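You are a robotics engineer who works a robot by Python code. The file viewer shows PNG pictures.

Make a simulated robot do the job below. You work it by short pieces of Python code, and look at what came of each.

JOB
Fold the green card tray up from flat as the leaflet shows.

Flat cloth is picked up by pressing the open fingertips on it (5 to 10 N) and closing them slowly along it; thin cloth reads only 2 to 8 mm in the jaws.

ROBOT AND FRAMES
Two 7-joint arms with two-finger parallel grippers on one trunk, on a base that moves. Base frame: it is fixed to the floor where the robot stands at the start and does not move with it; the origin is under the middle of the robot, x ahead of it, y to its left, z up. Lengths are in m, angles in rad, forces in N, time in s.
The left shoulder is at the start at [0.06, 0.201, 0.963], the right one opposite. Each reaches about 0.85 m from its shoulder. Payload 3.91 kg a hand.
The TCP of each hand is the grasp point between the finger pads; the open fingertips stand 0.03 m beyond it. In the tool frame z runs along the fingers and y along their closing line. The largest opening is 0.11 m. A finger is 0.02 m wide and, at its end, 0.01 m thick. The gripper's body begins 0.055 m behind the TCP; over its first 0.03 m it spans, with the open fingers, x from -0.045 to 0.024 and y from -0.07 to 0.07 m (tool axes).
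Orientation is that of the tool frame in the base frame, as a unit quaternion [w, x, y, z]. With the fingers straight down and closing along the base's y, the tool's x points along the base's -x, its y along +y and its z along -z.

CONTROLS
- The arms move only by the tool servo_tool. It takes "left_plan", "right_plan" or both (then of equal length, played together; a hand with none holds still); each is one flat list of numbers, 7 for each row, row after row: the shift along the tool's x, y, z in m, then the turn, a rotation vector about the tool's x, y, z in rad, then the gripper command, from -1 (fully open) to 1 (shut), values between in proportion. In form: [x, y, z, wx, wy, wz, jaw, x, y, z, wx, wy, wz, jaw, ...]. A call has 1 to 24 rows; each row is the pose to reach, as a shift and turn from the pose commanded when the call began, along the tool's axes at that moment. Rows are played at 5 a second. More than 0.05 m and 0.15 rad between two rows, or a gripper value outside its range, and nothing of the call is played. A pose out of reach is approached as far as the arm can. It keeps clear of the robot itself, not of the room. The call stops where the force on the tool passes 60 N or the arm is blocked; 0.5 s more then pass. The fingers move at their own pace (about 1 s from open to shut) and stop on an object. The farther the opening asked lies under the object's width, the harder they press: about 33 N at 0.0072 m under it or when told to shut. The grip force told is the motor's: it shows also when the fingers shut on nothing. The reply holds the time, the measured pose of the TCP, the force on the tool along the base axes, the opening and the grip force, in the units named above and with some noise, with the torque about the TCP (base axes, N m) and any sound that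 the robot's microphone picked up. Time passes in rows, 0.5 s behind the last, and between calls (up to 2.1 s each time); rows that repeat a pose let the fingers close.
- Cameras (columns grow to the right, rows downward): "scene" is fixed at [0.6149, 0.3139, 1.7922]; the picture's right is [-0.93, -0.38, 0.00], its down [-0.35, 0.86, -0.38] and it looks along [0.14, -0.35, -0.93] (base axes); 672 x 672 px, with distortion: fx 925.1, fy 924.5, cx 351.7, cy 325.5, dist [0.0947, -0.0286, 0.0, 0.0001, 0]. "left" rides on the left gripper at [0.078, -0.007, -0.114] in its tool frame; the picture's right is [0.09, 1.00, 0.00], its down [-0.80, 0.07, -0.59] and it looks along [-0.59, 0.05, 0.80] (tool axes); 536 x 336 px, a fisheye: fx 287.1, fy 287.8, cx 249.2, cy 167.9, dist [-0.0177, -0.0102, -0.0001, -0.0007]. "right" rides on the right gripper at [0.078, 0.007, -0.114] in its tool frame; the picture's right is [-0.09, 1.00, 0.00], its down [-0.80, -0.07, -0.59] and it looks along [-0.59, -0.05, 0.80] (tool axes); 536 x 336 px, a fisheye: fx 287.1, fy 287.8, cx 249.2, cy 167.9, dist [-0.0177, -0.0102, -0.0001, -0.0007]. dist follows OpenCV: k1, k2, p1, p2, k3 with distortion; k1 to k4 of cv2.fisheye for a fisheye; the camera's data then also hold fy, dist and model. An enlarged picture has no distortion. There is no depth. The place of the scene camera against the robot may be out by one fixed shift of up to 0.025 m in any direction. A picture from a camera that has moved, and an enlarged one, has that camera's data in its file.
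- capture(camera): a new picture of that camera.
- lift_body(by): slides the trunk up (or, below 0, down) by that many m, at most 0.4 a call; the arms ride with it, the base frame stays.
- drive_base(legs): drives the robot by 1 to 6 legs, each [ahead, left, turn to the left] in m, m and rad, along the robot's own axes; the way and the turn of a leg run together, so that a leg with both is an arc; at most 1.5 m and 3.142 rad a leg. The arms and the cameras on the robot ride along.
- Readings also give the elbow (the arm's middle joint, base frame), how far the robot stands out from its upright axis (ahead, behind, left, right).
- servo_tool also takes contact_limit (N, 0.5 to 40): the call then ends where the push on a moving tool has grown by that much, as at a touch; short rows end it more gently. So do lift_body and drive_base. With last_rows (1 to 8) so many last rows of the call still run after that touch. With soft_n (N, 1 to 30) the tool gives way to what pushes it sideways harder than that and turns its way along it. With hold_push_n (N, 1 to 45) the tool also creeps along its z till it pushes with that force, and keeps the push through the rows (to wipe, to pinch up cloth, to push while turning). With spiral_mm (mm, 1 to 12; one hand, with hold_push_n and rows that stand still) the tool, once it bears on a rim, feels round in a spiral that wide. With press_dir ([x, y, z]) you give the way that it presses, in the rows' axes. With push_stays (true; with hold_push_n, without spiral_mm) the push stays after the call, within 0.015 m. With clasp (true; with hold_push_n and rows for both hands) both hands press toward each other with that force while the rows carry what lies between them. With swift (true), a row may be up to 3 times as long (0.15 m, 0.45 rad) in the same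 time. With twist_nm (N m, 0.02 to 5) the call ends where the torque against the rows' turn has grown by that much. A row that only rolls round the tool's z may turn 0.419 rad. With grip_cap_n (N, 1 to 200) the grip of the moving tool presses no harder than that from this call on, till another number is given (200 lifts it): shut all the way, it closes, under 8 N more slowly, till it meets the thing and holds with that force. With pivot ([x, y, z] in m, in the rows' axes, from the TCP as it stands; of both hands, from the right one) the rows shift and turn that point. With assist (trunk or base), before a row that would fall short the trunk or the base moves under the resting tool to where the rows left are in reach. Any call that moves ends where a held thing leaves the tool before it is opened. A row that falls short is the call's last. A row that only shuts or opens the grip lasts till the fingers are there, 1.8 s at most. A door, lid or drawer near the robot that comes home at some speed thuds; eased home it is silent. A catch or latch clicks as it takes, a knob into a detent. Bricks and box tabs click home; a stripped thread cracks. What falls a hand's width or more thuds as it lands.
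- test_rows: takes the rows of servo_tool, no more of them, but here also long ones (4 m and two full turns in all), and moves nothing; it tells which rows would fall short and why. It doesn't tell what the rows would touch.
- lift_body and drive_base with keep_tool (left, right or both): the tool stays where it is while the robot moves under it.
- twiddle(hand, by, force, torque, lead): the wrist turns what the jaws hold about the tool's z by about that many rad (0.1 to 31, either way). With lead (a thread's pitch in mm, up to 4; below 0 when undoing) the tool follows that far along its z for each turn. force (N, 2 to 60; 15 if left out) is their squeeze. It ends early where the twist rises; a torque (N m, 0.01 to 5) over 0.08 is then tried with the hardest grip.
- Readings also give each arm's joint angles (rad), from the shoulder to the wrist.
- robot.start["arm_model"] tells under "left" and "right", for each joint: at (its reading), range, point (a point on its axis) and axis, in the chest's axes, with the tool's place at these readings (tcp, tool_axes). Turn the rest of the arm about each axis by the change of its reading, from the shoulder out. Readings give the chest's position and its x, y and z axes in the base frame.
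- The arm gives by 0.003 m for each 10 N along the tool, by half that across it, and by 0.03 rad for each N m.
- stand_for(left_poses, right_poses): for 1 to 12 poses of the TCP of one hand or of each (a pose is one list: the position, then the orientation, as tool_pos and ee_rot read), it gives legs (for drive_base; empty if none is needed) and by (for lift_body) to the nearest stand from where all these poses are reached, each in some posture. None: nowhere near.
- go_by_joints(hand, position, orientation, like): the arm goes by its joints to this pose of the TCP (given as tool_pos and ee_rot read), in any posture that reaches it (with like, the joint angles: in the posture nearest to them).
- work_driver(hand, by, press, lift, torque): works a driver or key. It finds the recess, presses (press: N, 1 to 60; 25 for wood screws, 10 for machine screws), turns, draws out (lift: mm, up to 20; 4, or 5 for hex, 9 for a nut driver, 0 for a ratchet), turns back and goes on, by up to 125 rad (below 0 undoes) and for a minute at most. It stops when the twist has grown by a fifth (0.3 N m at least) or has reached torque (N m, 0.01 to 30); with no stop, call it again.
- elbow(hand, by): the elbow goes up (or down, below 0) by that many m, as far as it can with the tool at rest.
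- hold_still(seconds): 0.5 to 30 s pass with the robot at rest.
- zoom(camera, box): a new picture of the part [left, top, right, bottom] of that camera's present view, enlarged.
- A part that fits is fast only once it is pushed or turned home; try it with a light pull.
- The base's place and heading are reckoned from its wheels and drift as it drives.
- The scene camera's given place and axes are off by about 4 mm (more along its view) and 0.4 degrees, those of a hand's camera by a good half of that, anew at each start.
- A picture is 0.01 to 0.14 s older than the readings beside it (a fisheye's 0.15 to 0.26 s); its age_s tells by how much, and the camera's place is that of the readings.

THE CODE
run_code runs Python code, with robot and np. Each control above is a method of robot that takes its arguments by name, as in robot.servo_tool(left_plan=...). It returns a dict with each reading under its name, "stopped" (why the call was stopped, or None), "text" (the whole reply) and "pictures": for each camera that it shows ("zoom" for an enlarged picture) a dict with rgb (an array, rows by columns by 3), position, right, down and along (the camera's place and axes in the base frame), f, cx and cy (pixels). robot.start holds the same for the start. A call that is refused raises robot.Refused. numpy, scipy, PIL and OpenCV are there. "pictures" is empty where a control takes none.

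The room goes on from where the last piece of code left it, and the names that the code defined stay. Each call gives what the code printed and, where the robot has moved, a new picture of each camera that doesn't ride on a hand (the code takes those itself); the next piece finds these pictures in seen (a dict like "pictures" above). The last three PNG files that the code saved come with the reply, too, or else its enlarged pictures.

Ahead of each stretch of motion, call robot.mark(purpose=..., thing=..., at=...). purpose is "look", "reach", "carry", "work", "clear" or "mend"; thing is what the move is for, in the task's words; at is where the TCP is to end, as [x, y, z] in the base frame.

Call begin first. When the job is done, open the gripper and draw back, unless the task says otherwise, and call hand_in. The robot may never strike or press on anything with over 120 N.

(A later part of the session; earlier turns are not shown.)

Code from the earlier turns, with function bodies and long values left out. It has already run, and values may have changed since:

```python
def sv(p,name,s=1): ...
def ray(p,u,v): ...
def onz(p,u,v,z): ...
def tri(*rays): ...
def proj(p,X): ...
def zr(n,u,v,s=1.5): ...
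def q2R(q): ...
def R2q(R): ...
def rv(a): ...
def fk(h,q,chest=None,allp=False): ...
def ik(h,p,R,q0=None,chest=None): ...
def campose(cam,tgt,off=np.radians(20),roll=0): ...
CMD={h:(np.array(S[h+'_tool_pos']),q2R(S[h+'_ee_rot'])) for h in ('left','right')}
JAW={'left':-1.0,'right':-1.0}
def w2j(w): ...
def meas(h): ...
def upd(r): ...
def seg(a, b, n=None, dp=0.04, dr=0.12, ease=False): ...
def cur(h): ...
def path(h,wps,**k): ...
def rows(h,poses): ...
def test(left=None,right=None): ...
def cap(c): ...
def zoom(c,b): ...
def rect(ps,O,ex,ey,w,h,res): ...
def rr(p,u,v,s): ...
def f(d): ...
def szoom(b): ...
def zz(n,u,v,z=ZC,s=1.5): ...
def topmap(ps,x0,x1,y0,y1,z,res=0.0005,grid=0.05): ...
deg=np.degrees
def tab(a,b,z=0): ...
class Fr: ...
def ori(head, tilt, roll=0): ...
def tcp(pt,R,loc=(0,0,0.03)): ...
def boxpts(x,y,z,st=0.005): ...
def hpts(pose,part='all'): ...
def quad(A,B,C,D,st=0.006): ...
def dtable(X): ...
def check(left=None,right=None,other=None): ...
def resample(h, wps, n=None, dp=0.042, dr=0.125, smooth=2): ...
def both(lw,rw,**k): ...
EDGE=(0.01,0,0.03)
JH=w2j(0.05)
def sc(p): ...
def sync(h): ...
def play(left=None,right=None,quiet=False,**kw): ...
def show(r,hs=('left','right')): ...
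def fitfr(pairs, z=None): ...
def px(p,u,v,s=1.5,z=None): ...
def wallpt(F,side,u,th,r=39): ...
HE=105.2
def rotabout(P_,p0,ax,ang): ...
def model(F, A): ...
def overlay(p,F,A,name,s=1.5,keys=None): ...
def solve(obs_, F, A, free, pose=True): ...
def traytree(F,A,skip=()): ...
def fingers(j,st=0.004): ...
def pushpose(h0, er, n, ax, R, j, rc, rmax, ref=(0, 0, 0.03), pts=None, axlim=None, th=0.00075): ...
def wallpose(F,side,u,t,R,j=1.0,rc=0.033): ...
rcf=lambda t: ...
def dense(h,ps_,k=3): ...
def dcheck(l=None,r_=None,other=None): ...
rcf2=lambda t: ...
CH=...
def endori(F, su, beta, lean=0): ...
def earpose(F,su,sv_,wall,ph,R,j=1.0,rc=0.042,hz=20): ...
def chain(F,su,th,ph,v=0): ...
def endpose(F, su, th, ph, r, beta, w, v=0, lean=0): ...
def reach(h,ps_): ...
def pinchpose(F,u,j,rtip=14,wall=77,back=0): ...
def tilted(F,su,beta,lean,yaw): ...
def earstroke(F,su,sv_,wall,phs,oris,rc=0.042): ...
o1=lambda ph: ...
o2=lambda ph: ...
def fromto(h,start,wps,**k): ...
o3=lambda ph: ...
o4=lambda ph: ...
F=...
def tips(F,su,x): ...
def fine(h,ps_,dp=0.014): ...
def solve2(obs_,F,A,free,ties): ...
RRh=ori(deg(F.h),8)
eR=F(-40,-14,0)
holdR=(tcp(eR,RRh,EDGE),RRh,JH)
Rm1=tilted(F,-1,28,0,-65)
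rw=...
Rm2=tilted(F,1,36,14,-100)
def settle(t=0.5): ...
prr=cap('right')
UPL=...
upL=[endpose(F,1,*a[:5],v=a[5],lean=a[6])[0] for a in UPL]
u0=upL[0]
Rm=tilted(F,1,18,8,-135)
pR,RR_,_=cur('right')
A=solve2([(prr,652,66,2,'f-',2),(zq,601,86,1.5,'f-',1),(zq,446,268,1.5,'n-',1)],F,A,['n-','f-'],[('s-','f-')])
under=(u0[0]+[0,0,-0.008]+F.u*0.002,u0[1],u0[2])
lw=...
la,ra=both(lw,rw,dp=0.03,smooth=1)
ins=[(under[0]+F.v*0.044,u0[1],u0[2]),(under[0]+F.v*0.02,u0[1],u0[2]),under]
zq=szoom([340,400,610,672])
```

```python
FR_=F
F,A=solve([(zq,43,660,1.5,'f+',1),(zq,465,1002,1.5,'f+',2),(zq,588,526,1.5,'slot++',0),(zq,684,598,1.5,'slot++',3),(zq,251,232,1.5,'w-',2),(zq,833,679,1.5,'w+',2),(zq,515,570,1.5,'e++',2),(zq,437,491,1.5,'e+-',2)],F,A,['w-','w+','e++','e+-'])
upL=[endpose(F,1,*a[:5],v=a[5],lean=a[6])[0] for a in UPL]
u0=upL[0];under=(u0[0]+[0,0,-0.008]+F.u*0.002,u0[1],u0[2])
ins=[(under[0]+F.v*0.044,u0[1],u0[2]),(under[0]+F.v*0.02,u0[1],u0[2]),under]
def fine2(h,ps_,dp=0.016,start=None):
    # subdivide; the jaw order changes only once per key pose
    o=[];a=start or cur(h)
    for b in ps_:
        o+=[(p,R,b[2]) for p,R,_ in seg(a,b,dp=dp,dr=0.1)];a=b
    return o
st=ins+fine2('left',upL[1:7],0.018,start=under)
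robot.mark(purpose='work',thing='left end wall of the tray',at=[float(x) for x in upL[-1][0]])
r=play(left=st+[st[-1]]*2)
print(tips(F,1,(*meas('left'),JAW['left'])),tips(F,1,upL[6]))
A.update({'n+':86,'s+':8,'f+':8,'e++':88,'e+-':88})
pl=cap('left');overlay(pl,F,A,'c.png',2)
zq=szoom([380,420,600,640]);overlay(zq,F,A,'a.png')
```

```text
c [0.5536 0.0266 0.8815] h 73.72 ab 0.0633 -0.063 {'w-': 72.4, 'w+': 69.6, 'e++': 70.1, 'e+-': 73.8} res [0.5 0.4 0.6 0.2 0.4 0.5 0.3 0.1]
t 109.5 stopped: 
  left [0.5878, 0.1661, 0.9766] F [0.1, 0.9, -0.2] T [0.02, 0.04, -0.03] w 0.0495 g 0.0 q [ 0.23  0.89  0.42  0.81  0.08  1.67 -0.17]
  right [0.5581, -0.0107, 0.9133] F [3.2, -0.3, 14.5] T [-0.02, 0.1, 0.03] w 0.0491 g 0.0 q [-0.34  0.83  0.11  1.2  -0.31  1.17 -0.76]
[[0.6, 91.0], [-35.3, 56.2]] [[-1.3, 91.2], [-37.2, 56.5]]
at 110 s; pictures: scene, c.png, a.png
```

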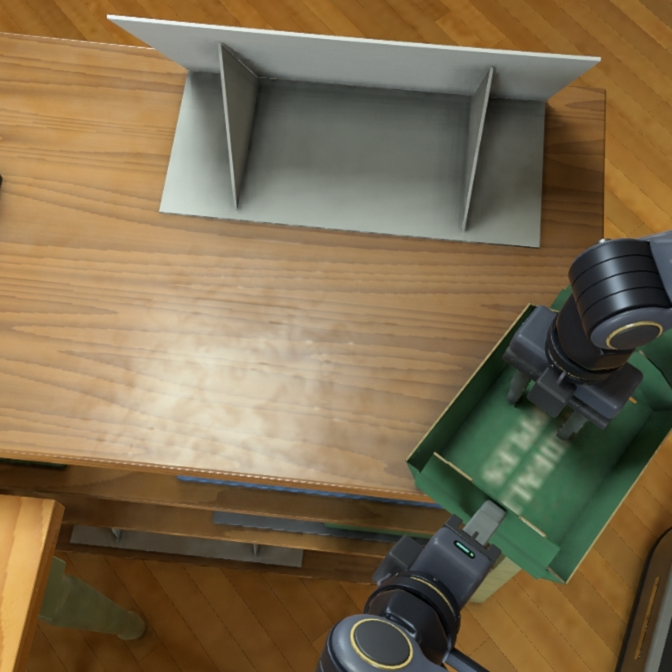

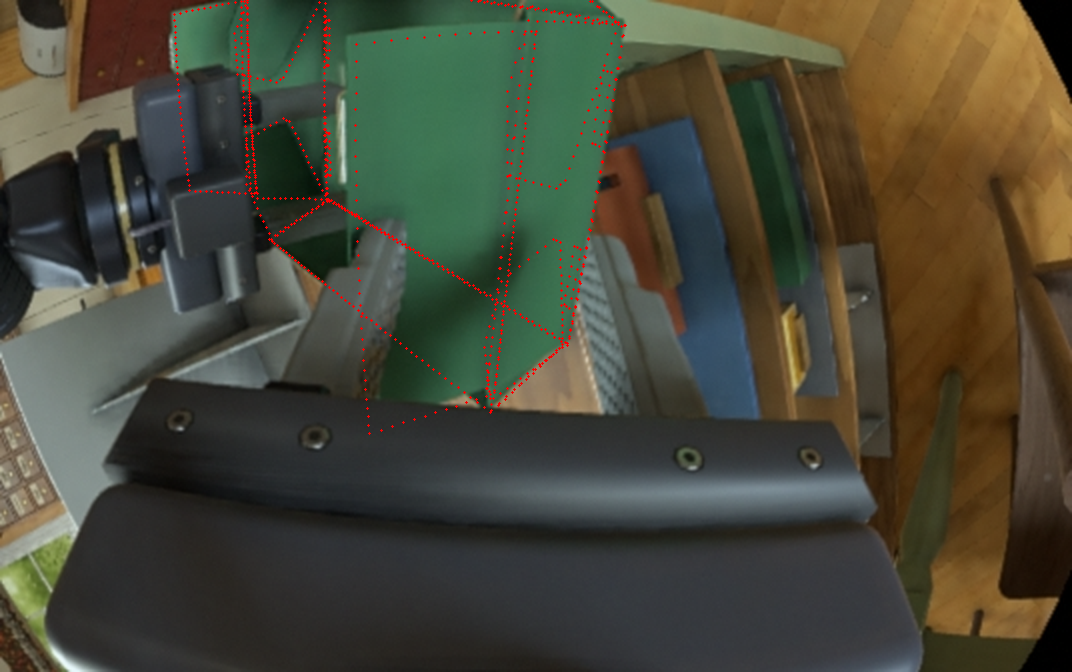

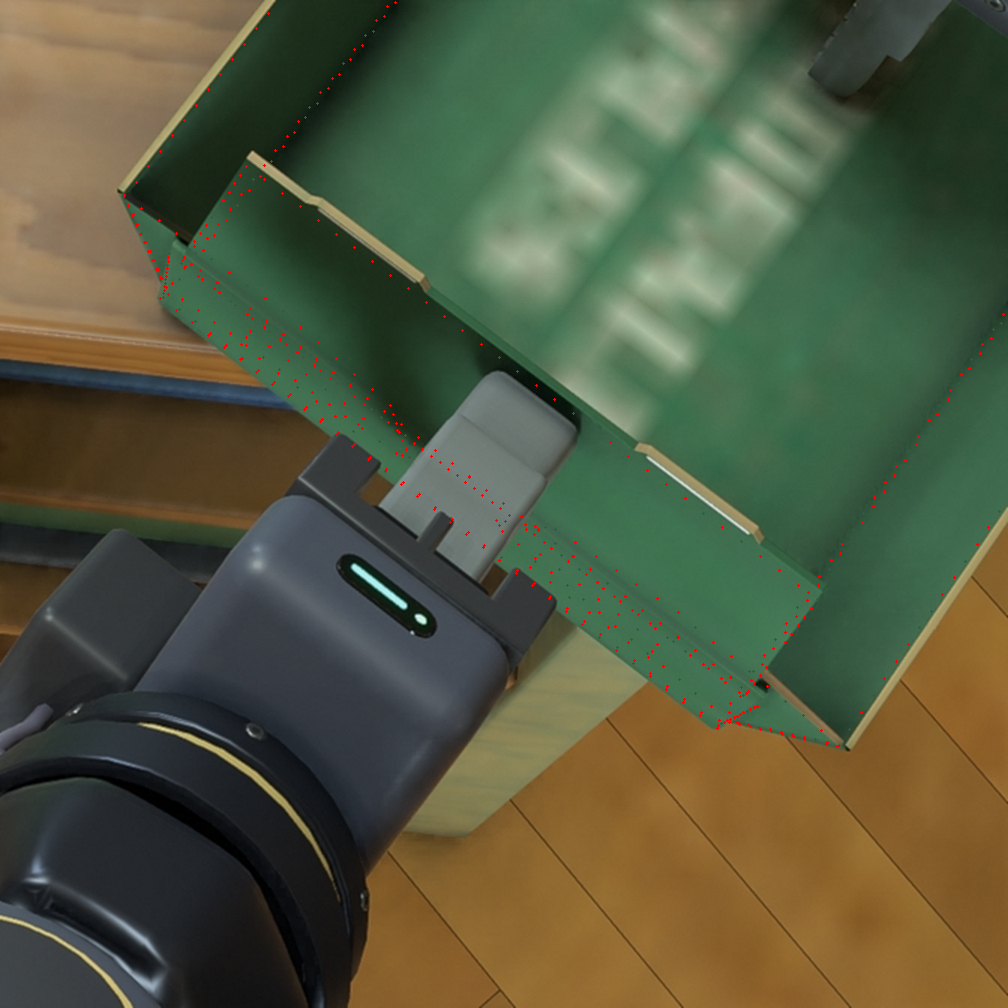

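```python
FL1=[(91,25,37,40,.05),(92,35,36,35,.05),(91,46,35,29,.05),(89,56,33,24,.05)]
f1=[]
for a in FL1:
    x,g=endpose(F,1,*a,v=3);f1.append(x);print(a,round(g,1),tips(F,1,x))
st=fine2('left',f1,0.008)
check(st,None)
robot.mark(purpose='work',thing='left inner flap of the tray',at=[float(x) for x in f1[-1][0]])
r=play(left=st+[st[-1]]*2,contact_limit=8)
print(tips(F,1,(*meas('left'),JAW['left'])))
A.update({'n+':89,'s+':28,'f+':28,'e++':90,'e+-':90})
pl=cap('left');overlay(pl,F,A,'c.png',2)
zq=szoom([380,420,600,640]);overlay(zq,F,A,'a.png')
```

```text
(91, 25, 37, 40, 0.05) 28.6 [[13.0, 87.9], [-25.3, 55.8]]
(92, 35, 36, 35, 0.05) 24.4 [[20.1, 83.7], [-20.8, 55.0]]
(91, 46, 35, 29, 0.05) 23.8 [[23.6, 79.1], [-20.1, 54.9]]
(89, 56, 33, 24, 0.05) 25.0 [[23.6, 74.4], [-22.1, 54.1]]
6 rows {'hands': (0.0713, 5), 'L stand': (0.2906, 5), 'L body-table': (0.1399, 2), 'L fing-table': (0.0688, 4)}
  off left [-0.0003  0.0005  0.003 ] 0.001
t 111.6 stopped: 
  left [0.5831, 0.14, 0.9761] F [-0.7, -0.2, 2.4] T [-0.1, 0.02, -0.01] w 0.0498 g 0.5 q [ 0.04  0.8   0.3   0.94 -0.14  1.54 -0.07]
  right [0.558, -0.0108, 0.9133] F [3.3, 0.9, 14.3] T [0.01, 0.04, 0.02] w 0.0491 g 0.1 q [-0.34  0.83  0.11  1.2  -0.31  1.17 -0.76]
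[[23.2, 77.4], [-22.5, 57.0]]
at 112 s; pictures: scene, c.png, a.png
```

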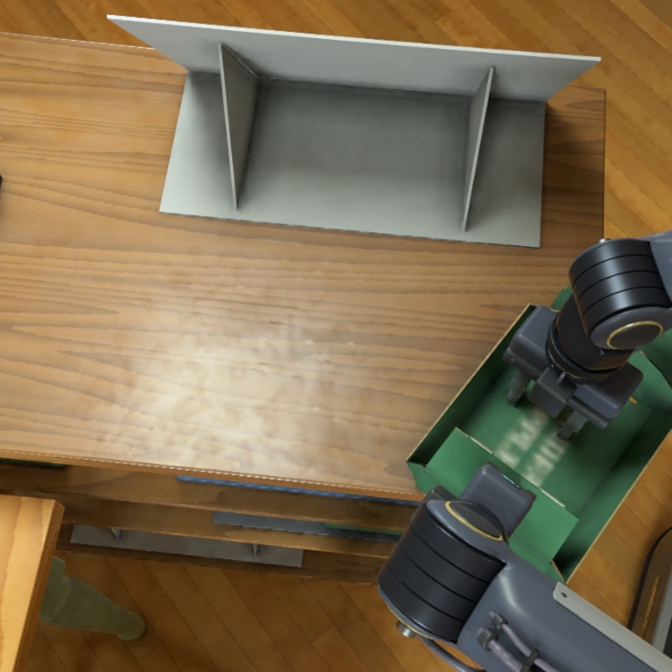

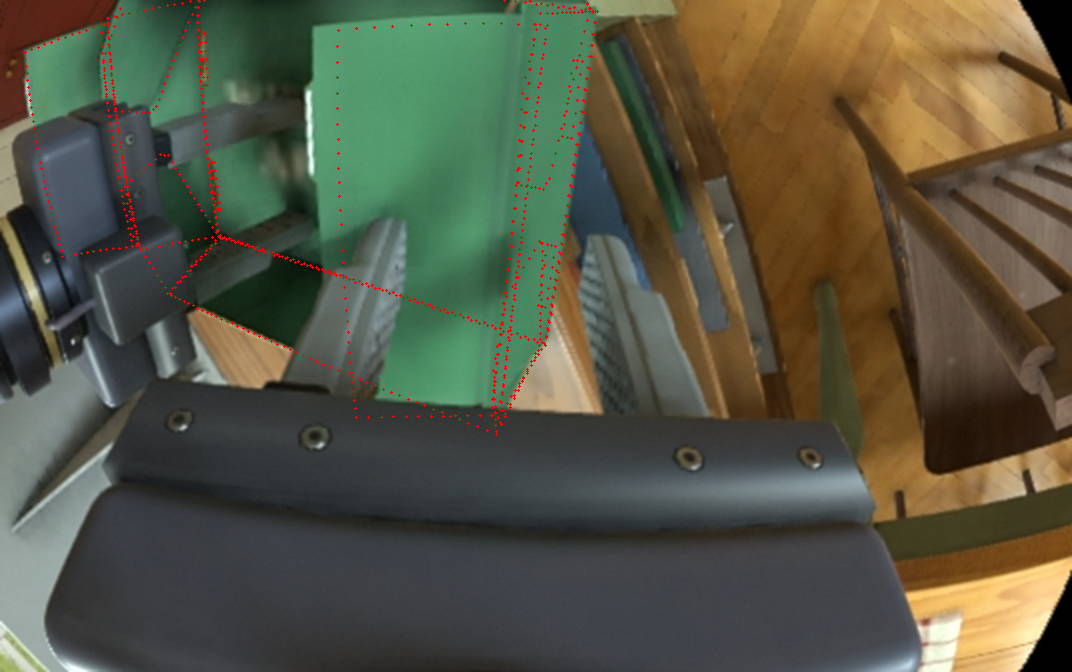

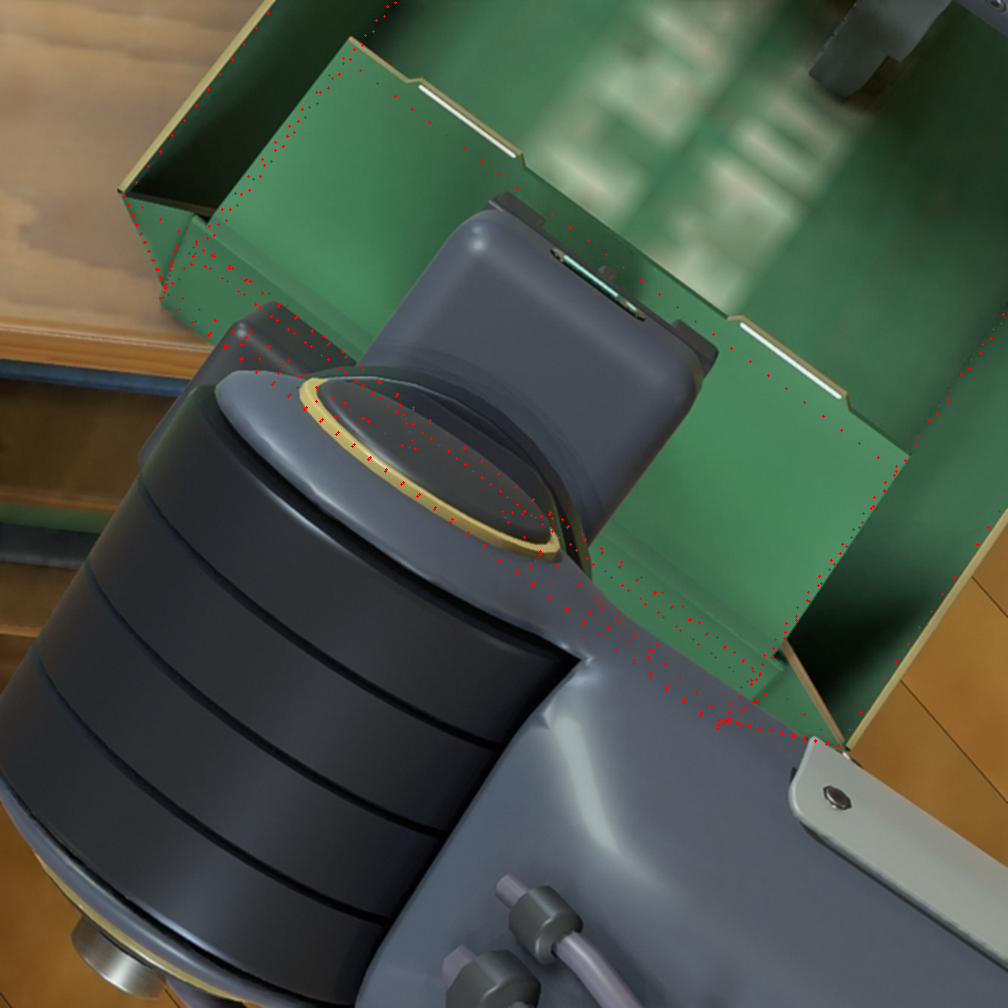

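```python
A=solve2([(zq,349,40,1.5,'f+',1),(zq,908,457,1.5,'f+',2),(zq,193,217,1.5,'n+',1),(pl,314,28,2,'f+',2),(zq,781,668,1.5,'n+',2)],F,A,['n+','f+'],[('s+','f+')])
FL2=[(88,58,31,23,.05),(86,66,29,21,.05)]
f2=[]
for a in FL2:
    x,g=endpose(F,1,*a,v=3);f2.append(x);print(a,round(g,1),tips(F,1,x))
print('cmd',tips(F,1,cur('left')))
st=fine2('left',f2,0.004)
r=play(left=st+[st[-1]]*3,contact_limit=8)
print(tips(F,1,(*meas('left'),JAW['left'])))
A.update({'n+':88,'s+':32,'f+':32,'e++':90,'e+-':90})
pl=cap('left');overlay(pl,F,A,'c.png',2)
zq=szoom([380,420,600,640]);overlay(zq,F,A,'a.png')
```

```text
{'n+': 96.1, 'f+': 20.5} res [0.6 0.2 0.6 1.5 0.4]
(88, 58, 31, 23, 0.05) 25.8 [[21.3, 72.9], [-24.7, 53.3]]
(86, 66, 29, 21, 0.05) 23.5 [[19.7, 68.9], [-26.9, 51.0]]
cmd [[23.2, 76.6], [-22.6, 56.4]]
t 112.8 stopped: 
  left [0.5846, 0.1427, 0.969] F [-1.5, -0.1, 3.2] T [-0.1, 0.05, -0.05] w 0.0499 g 0.7 q [ 0.03  0.79  0.28  0.95 -0.18  1.52 -0.06]
  right [0.5579, -0.0108, 0.9133] F [2.5, 0.4, 13.9] T [-0.02, 0.07, 0.02] w 0.0491 g 0.0 q [-0.34  0.83  0.11  1.2  -0.31  1.17 -0.76]
[[19.3, 68.6], [-27.4, 50.5]]
at 113 s; pictures: scene, c.png, a.png
```

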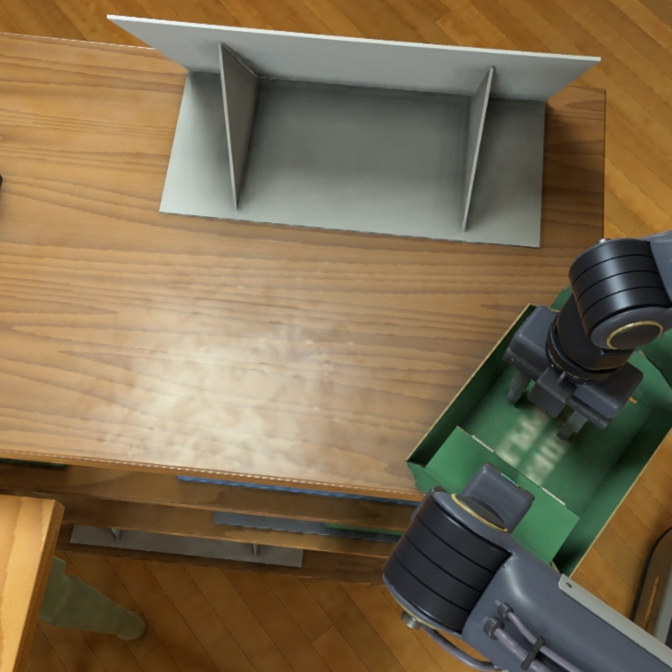

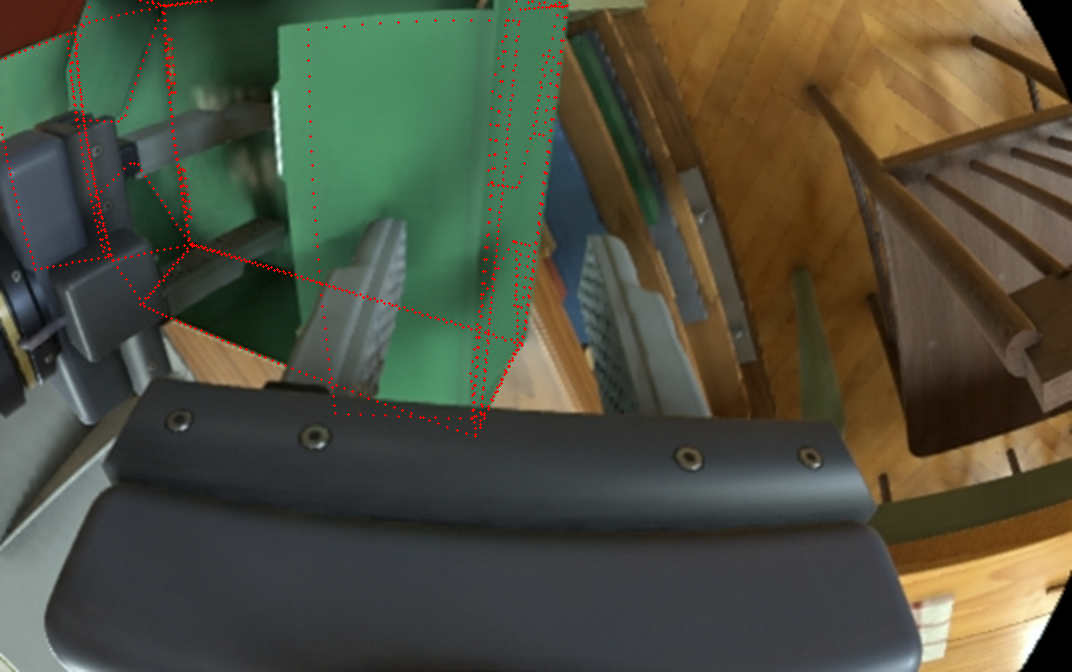

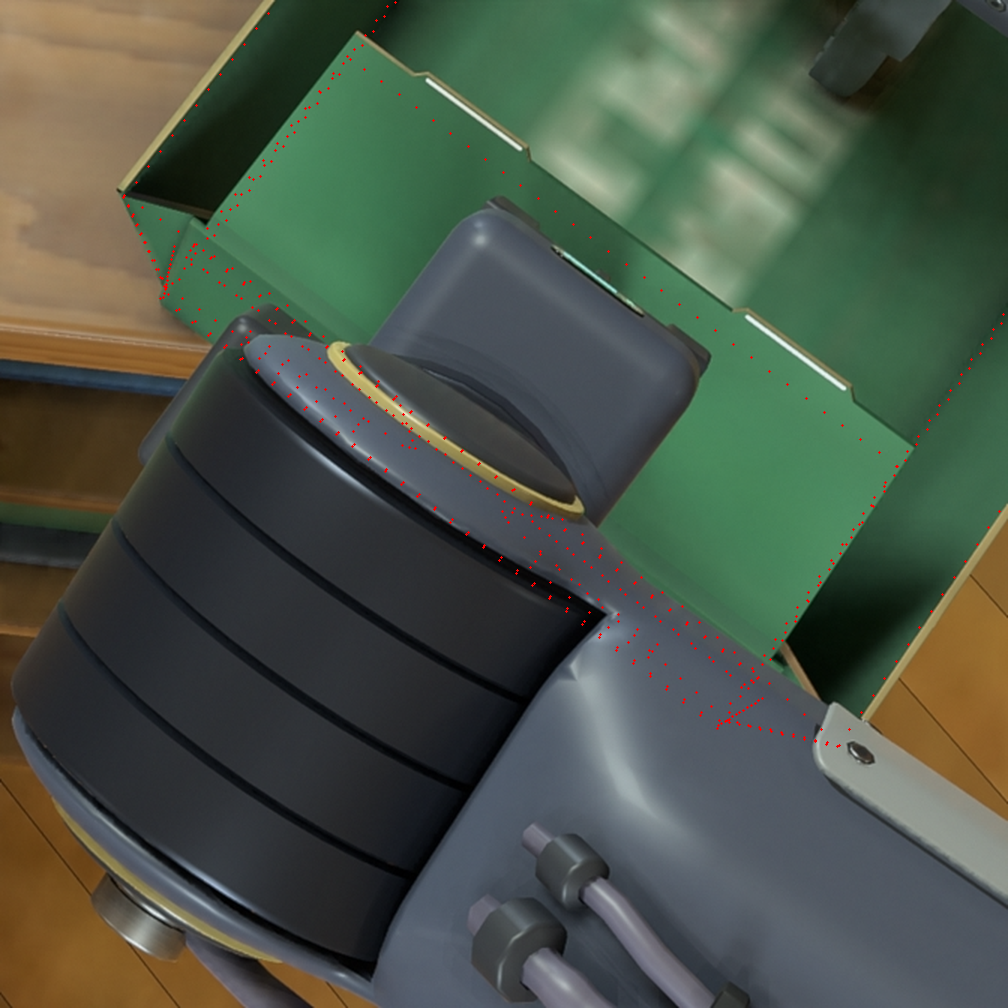

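```python
def stateL(zq,pts_,pl=None,cpt=None):
    o=[(zq,*pts_[0],1.5,'f+',1),(zq,*pts_[1],1.5,'f+',2),(zq,*pts_[2],1.5,'n+',1)]
    if pl is not None: o.append((pl,*cpt,2,'f+',2))
    return solve2(o,F,A,['n+','f+'],[('s+','f+')])
A=stateL(zq,[(356,35),(915,448),(191,220)],pl,(279,28))
f3=[]
for a in [(87,68,25,20,.05),(86,76,23,19,.05)]:
    x,g=endpose(F,1,*a,v=3);f3.append(x);print(a,round(g,1),tips(F,1,x))
st=fine2('left',f3,0.003)
r=play(left=st+[st[-1]]*3,contact_limit=8)
print(tips(F,1,(*meas('left'),JAW['left'])))
A.update({'n+':88,'s+':36,'f+':36,'e++':90,'e+-':90})
pl=cap('left');overlay(pl,F,A,'c.png',2)
zq=szoom([380,420,600,640]);overlay(zq,F,A,'a.png')
```

```text
{'n+': 95.9, 'f+': 23.3} res [0.5 0.4 0.9 1.5]
(87, 68, 25, 20, 0.05) 25.7 [[17.9, 65.8], [-29.0, 48.7]]
(86, 76, 23, 19, 0.05) 26.6 [[16.6, 62.1], [-30.7, 45.8]]
t 114.2 stopped: 
  left [0.5846, 0.1439, 0.9652] F [-0.3, -0.9, 3.1] T [-0.17, 0.07, -0.02] w 0.0501 g 1.0 q [ 0.01  0.79  0.27  0.96 -0.2   1.5  -0.06]
  right [0.5579, -0.0108, 0.9133] F [2.8, 0.2, 14.3] T [0.01, 0.04, -0.05] w 0.0491 g 0.2 q [-0.34  0.83  0.11  1.2  -0.31  1.17 -0.76]
[[17.5, 63.6], [-29.7, 47.1]]
at 114 s; pictures: scene, c.png, a.png
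```

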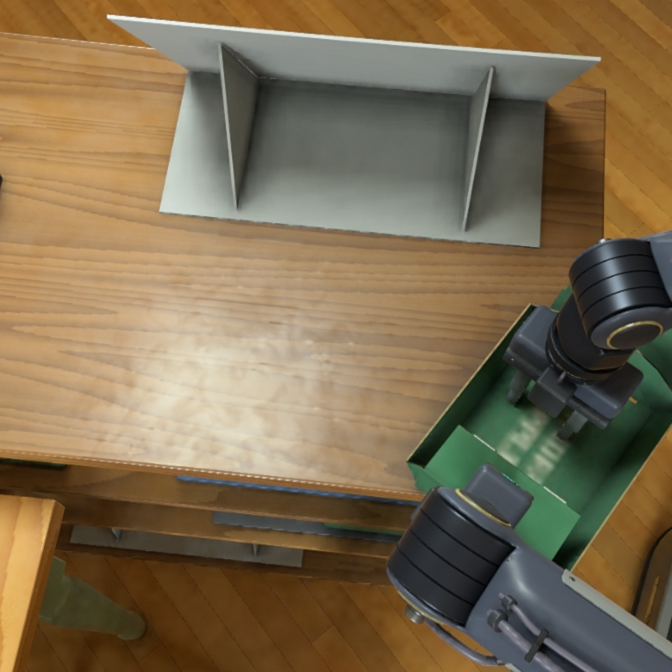

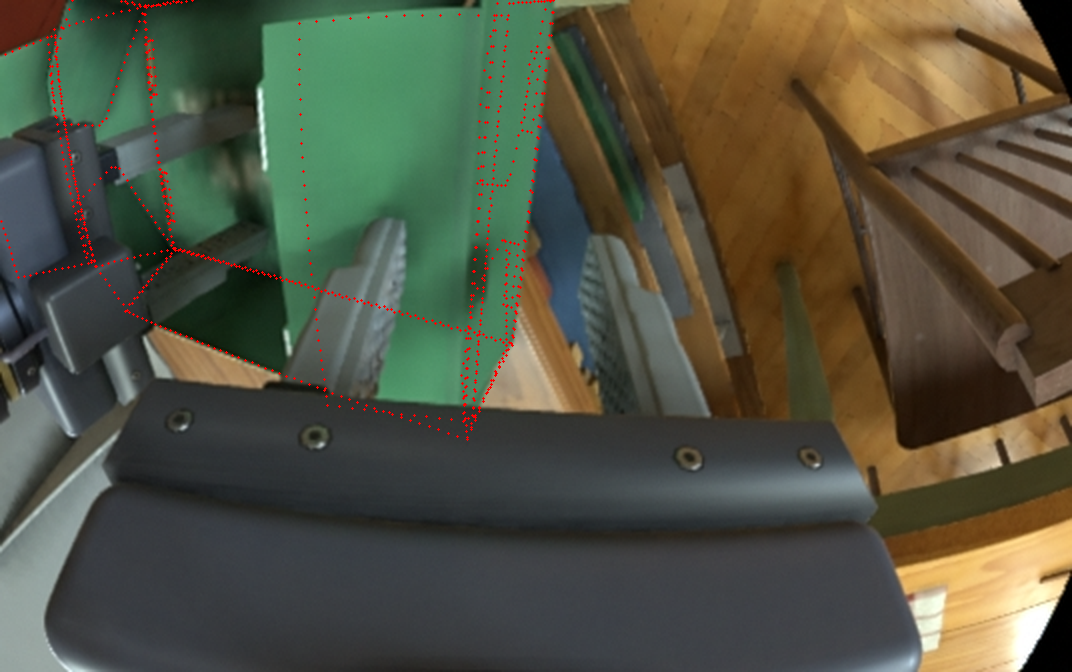

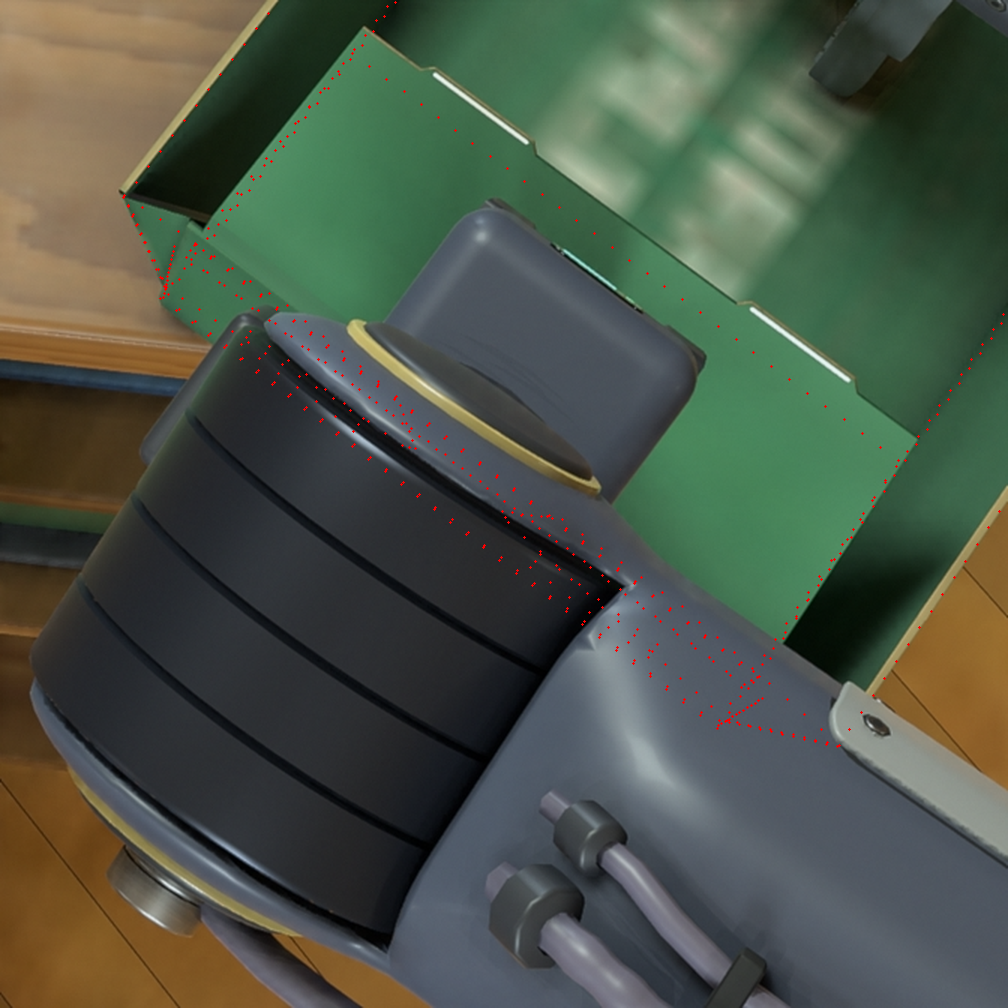

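```python
A=stateL(zq,[(363,30),(918,439),(189,224)],pl,(263,26))
f3=[]
for a in [(87,82,21,18,.05),(87,92,21,17,.05)]:
    x,g=endpose(F,1,*a,v=3);f3.append(x);print(a,round(g,1),tips(F,1,x))
st=fine2('left',f3,0.003)
r=play(left=st+[st[-1]]*3,contact_limit=8)
print(tips(F,1,(*meas('left'),JAW['left'])))
A.update({'n+':88,'s+':44,'f+':44,'e++':90,'e+-':90})
pl=cap('left');overlay(pl,F,A,'c.png',2)
zq=szoom([380,420,600,640]);overlay(zq,F,A,'a.png')
```

```text
{'n+': 95.8, 'f+': 25.9} res [0.3 0.6 1.5 1.4]
(87, 82, 21, 18, 0.05) 27.9 [[16.5, 59.3], [-31.0, 43.9]]
(87, 92, 21, 17, 0.05) 27.4 [[17.4, 56.1], [-30.4, 41.5]]
t 115.4 stopped: 
  left [0.5854, 0.1435, 0.9602] F [-0.3, -0.8, 5.9] T [-0.27, 0.08, -0.02] w 0.0502 g 1.5 q [-0.    0.79  0.26  0.98 -0.23  1.48 -0.04]
  right [0.5579, -0.0108, 0.9133] F [3.3, 0.6, 13.3] T [0.01, 0.09, -0.01] w 0.0492 g 0.0 q [-0.34  0.83  0.11  1.2  -0.31  1.17 -0.76]
[[16.9, 57.4], [-30.9, 42.7]]
at 115 s; pictures: scene, c.png, a.png
```

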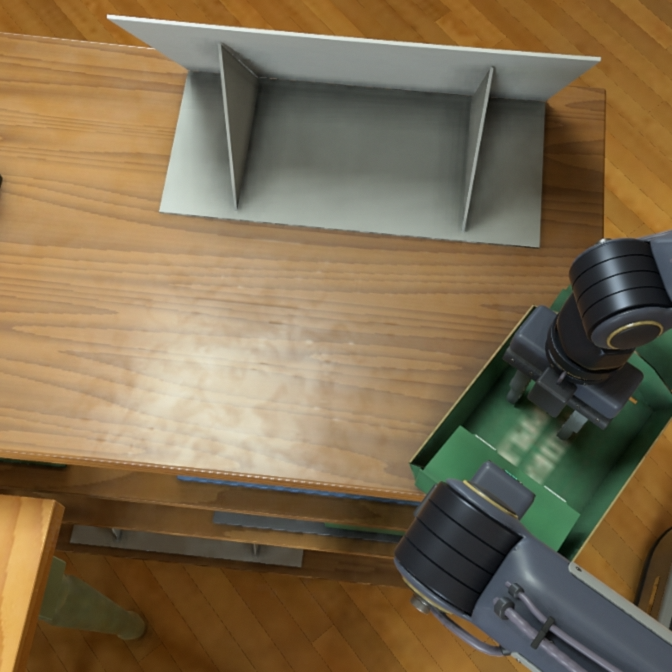

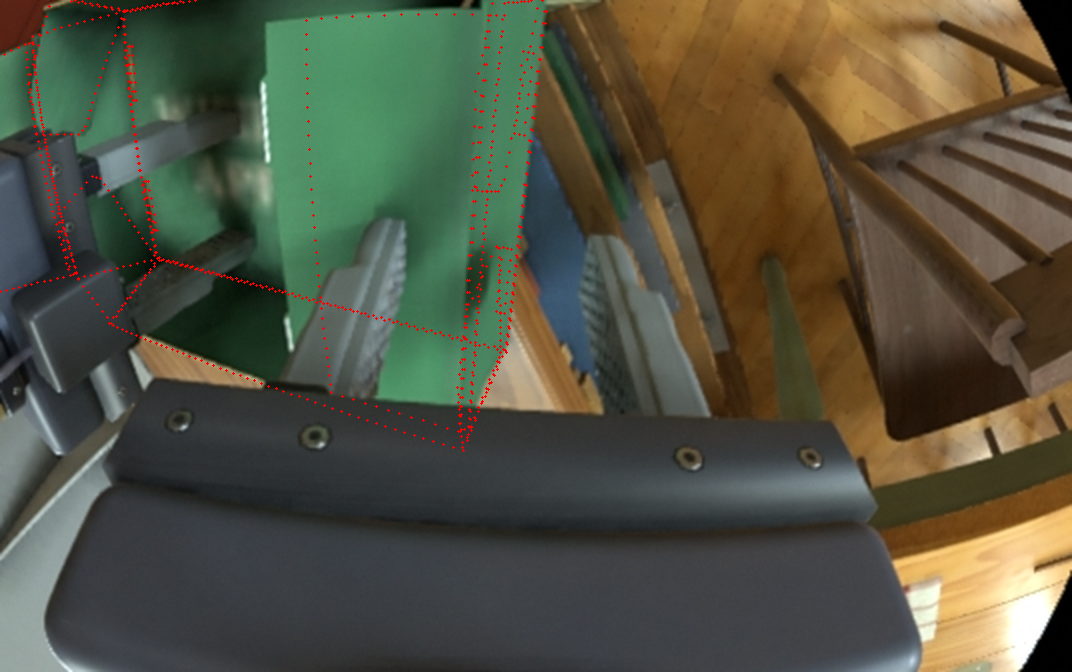

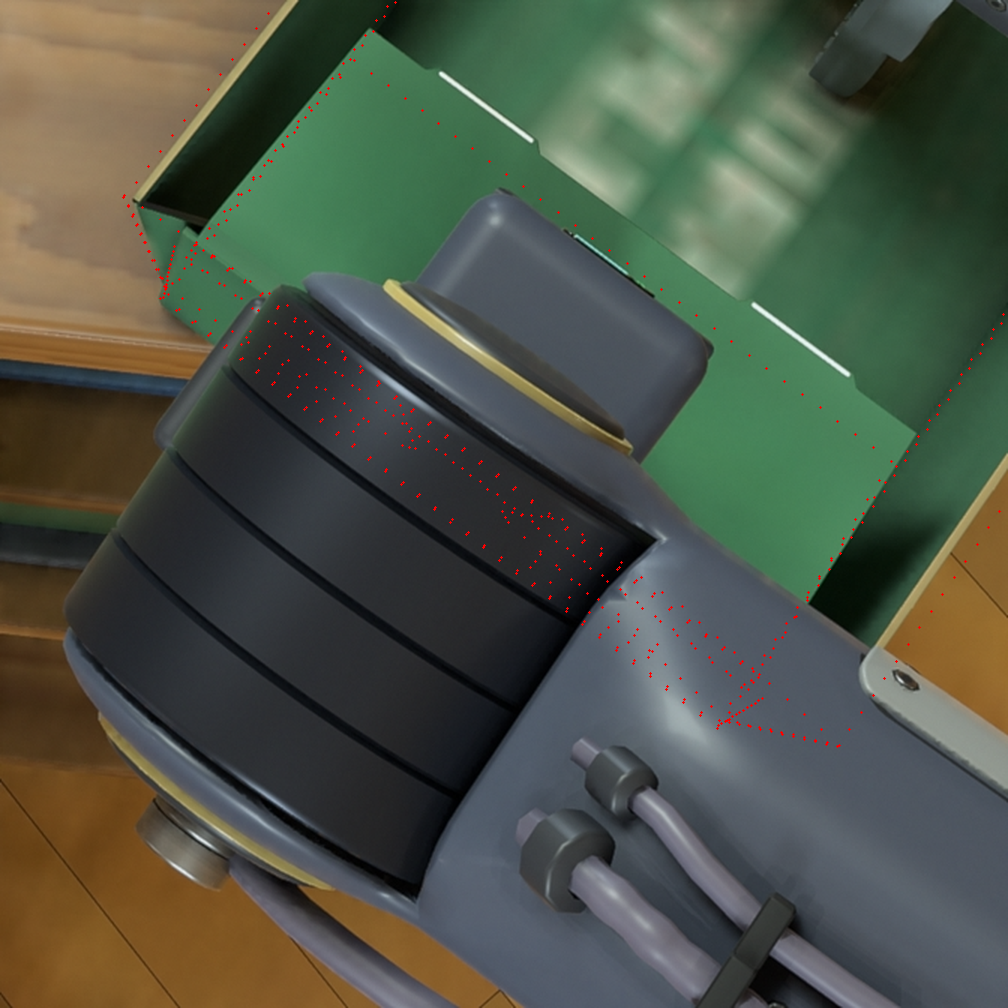

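```python
def straddle(F,su,s,z,beta,w,v=3):
    R=endori(F,su,beta,0);sg=1 if (R[:,1]@(-su*F.u))>0 else -1
    return (tcp(F(su*(HE-s),v,z),R,(0,sg*w/2,0.03)),R,w2j(w))
print('cmd',tips(F,1,cur('left')))
keys=[straddle(F,1,*a) for a in [(16,54.5,16,.04),(15.5,52,15,.03),(15.5,49.5,13,.02)]]
st=[]
a=cur('left')
for b in keys:
    st+=[(b[0],b[1],b[2])]*3
check(st,None)
r=play(left=st+[st[-1]])
print(tips(F,1,(*meas('left'),JAW['left'])))
A.update({'n+':90,'s+':54,'f+':54,'e++':90,'e+-':90,'w+':82,'w-':82})
pl=cap('left');overlay(pl,F,A,'c.png',2)
zq=szoom([380,420,600,640]);overlay(zq,F,A,'a.png')
```

```text
cmd [[16.8, 55.5], [-31.1, 41.1]]
9 rows {'hands': (0.0553, 8), 'L stand': (0.2897, 8), 'L body-table': (0.1309, 8), 'L fing-table': (0.0518, 6)}
  off left [0.0008 0.0001 0.0051] 0.015
t 117.5 stopped: 
  left [0.5813, 0.1295, 0.9631] F [-1.4, -0.8, 9.3] T [-0.22, 0.07, 0.01] w 0.0206 g 1.9 q [-0.06  0.78  0.24  1.   -0.27  1.47  0.  ]
  right [0.5589, -0.0111, 0.9124] F [2.7, 0.5, 14.7] T [0.01, 0.06, 0.04] w 0.0492 g 0.1 q [-0.34  0.83  0.11  1.2  -0.31  1.17 -0.76]
[[15.6, 54.9], [-3.9, 50.1]]
at 118 s; pictures: scene, c.png, a.png
```

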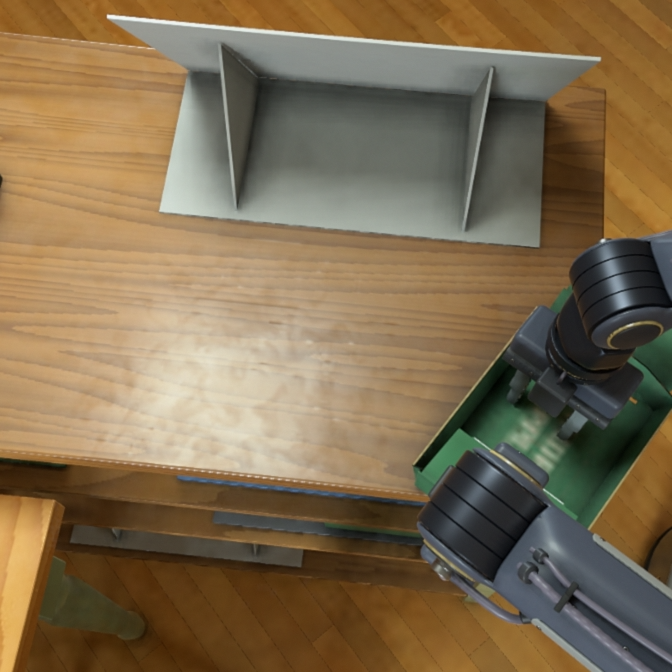

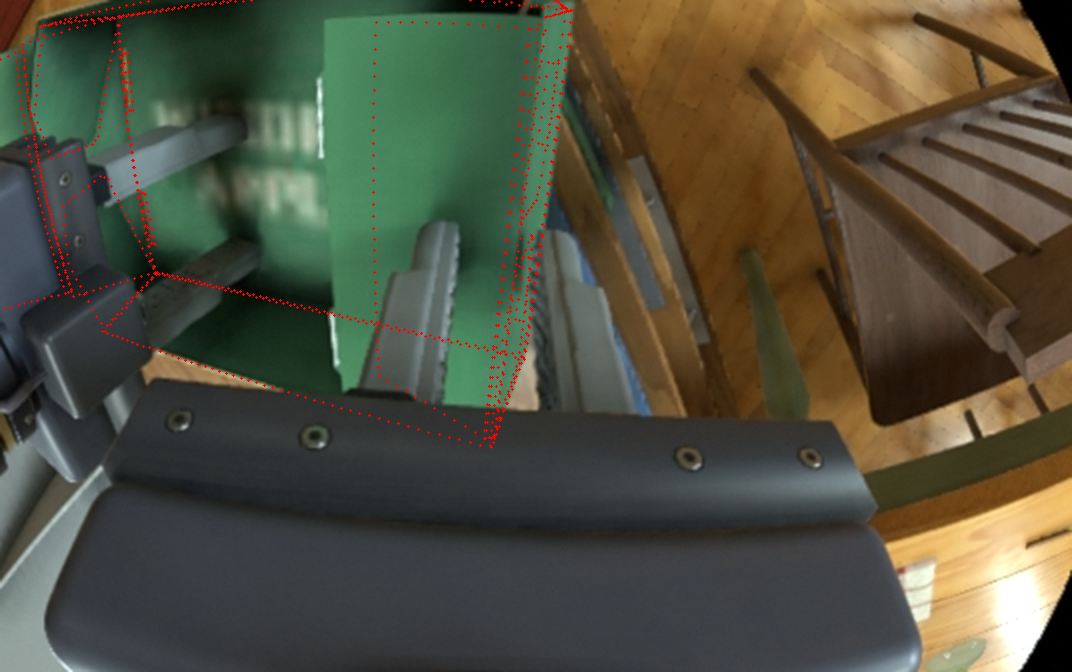

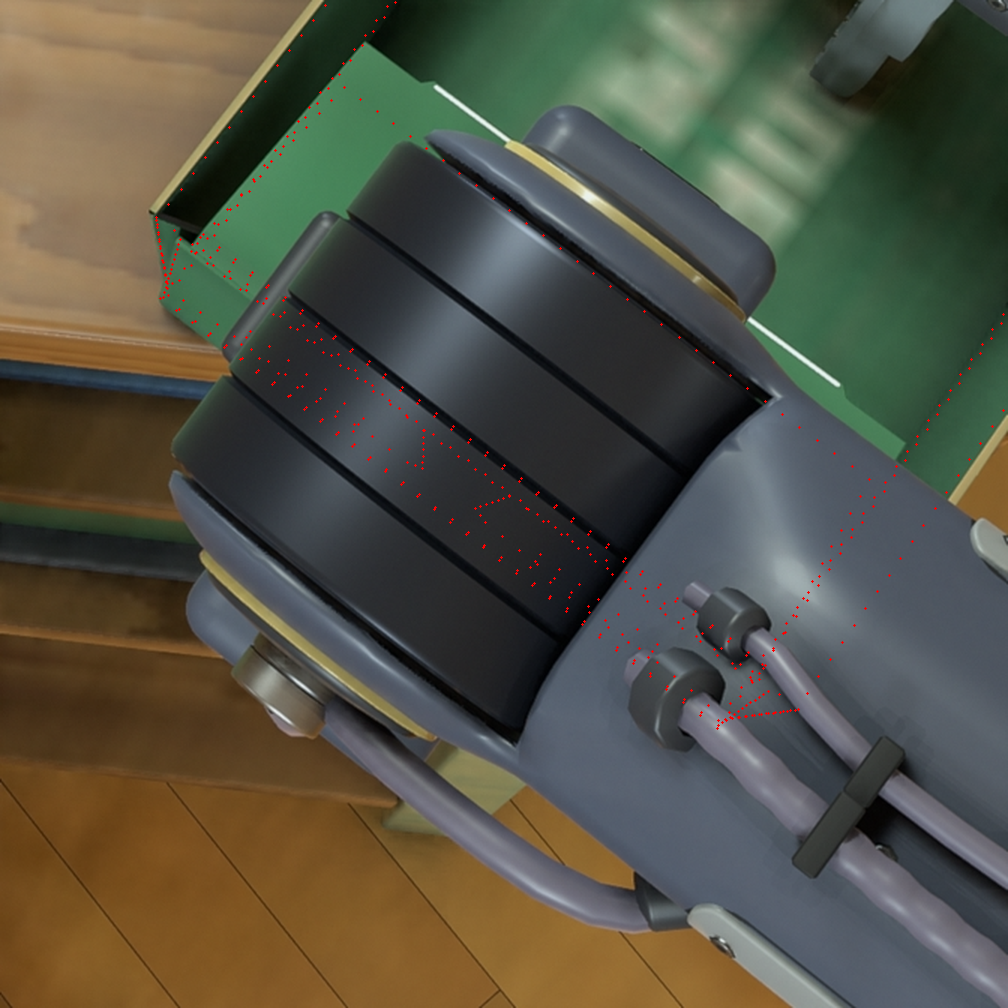

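```python
print('cmd',tips(F,1,cur('left')))
keys=[straddle(F,1,*a) for a in [(16.5,46,12,.02),(17,38,9,.02)]]
st=fine2('left',keys,0.003)
robot.mark(purpose='work',thing='left inner flap of the tray',at=[float(x) for x in keys[-1][0]])
r=play(left=st+[st[-1]]*3,contact_limit=7)
print(tips(F,1,(*meas('left'),JAW['left'])))
A.update({'n+':90,'s+':68,'f+':68,'e++':90,'e+-':90,'w+':85,'w-':85})
pl=cap('left');overlay(pl,F,A,'c.png',2)
zq=szoom([380,420,600,640]);overlay(zq,F,A,'a.png')
```

```text
cmd [[15.5, 52.1], [-3.9, 47.4]]
t 118.7 stopped: stopped in row 3 (left hand): the force on the tool changed by as much as was asked; the commanded pose now li
  left [0.5803, 0.1288, 0.9646] F [-0.5, 0.3, 3.8] T [-0.07, 0.02, -0.01] w 0.0202 g 0.2 q [-0.06  0.77  0.23  1.02 -0.27  1.46  0.01]
  right [0.5588, -0.0111, 0.9124] F [2.8, 0.3, 13.8] T [-0.05, 0.08, -0.03] w 0.0492 g 0.1 q [-0.34  0.83  0.11  1.2  -0.31  1.17 -0.75]
[[16.2, 56.2], [-3.3, 51.6]]
at 119 s; pictures: scene, c.png, a.png
```

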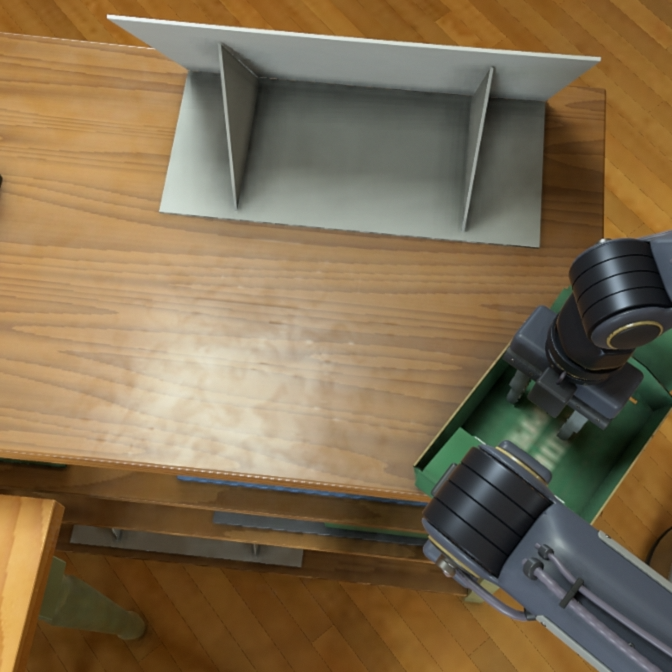

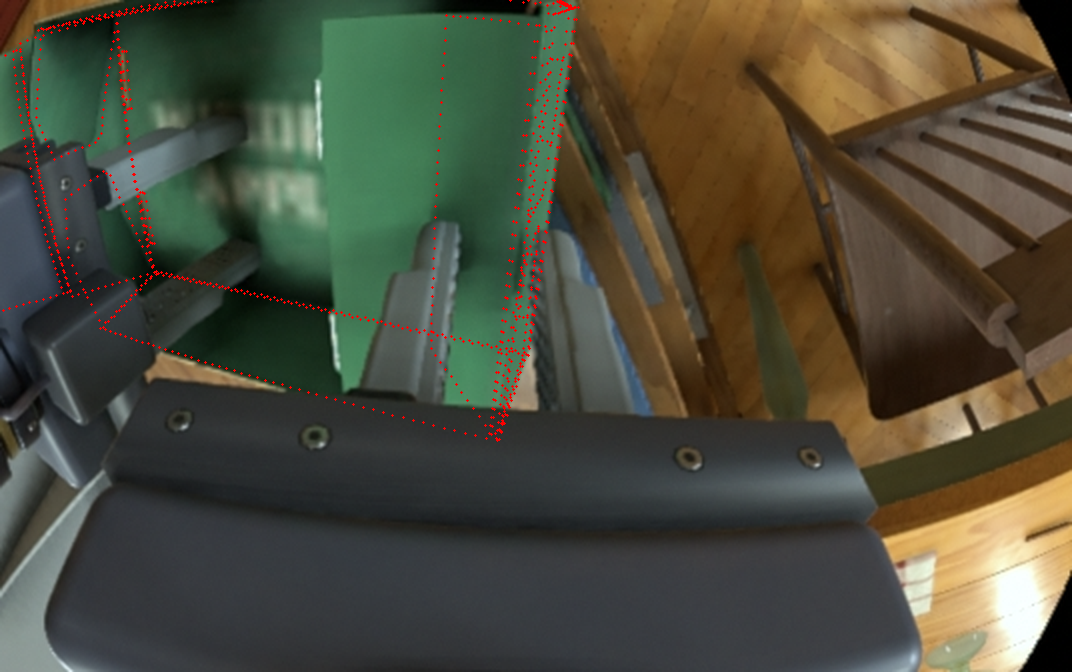

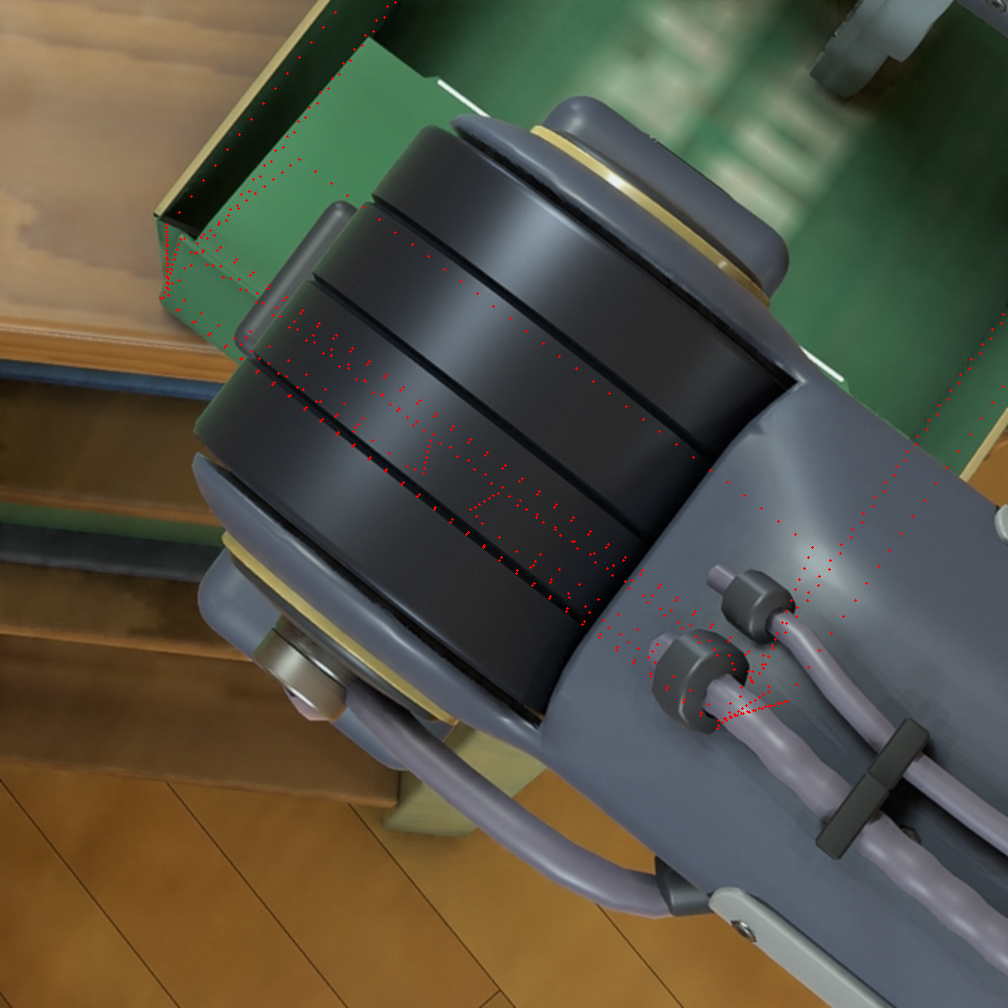

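```python
show(settle())
A.update({'n+':92,'s+':42,'f+':42,'e++':97,'e+-':97,'w+':84,'w-':84})
zq=szoom([400,440,460,500]);overlay(zq,F,A,'a.png');sv(zq,'b.png',1.5)
zl=zoom('left',[235,0,300,30]);print(zl['f'],zl['cx'],zl['cy']);sv(zl,'c.png',1.5)
```

```text
t 119.3 stopped: 
  left [0.5803, 0.1289, 0.9646] F [-0.4, -0.1, 3.5] T [-0.04, 0.03, 0.02] w 0.0202 g 0.5 q [-0.06  0.77  0.23  1.02 -0.28  1.46  0.01]
  right [0.5588, -0.0111, 0.9124] F [2.2, 1.0, 13.8] T [0.01, 0.04, -0.01] w 0.0492 g 0.1 q [-0.34  0.83  0.11  1.2  -0.31  1.17 -0.75]
1999.5 119.6 1466.1
at 119 s; pictures: scene, a.png, b.png, c.png
```

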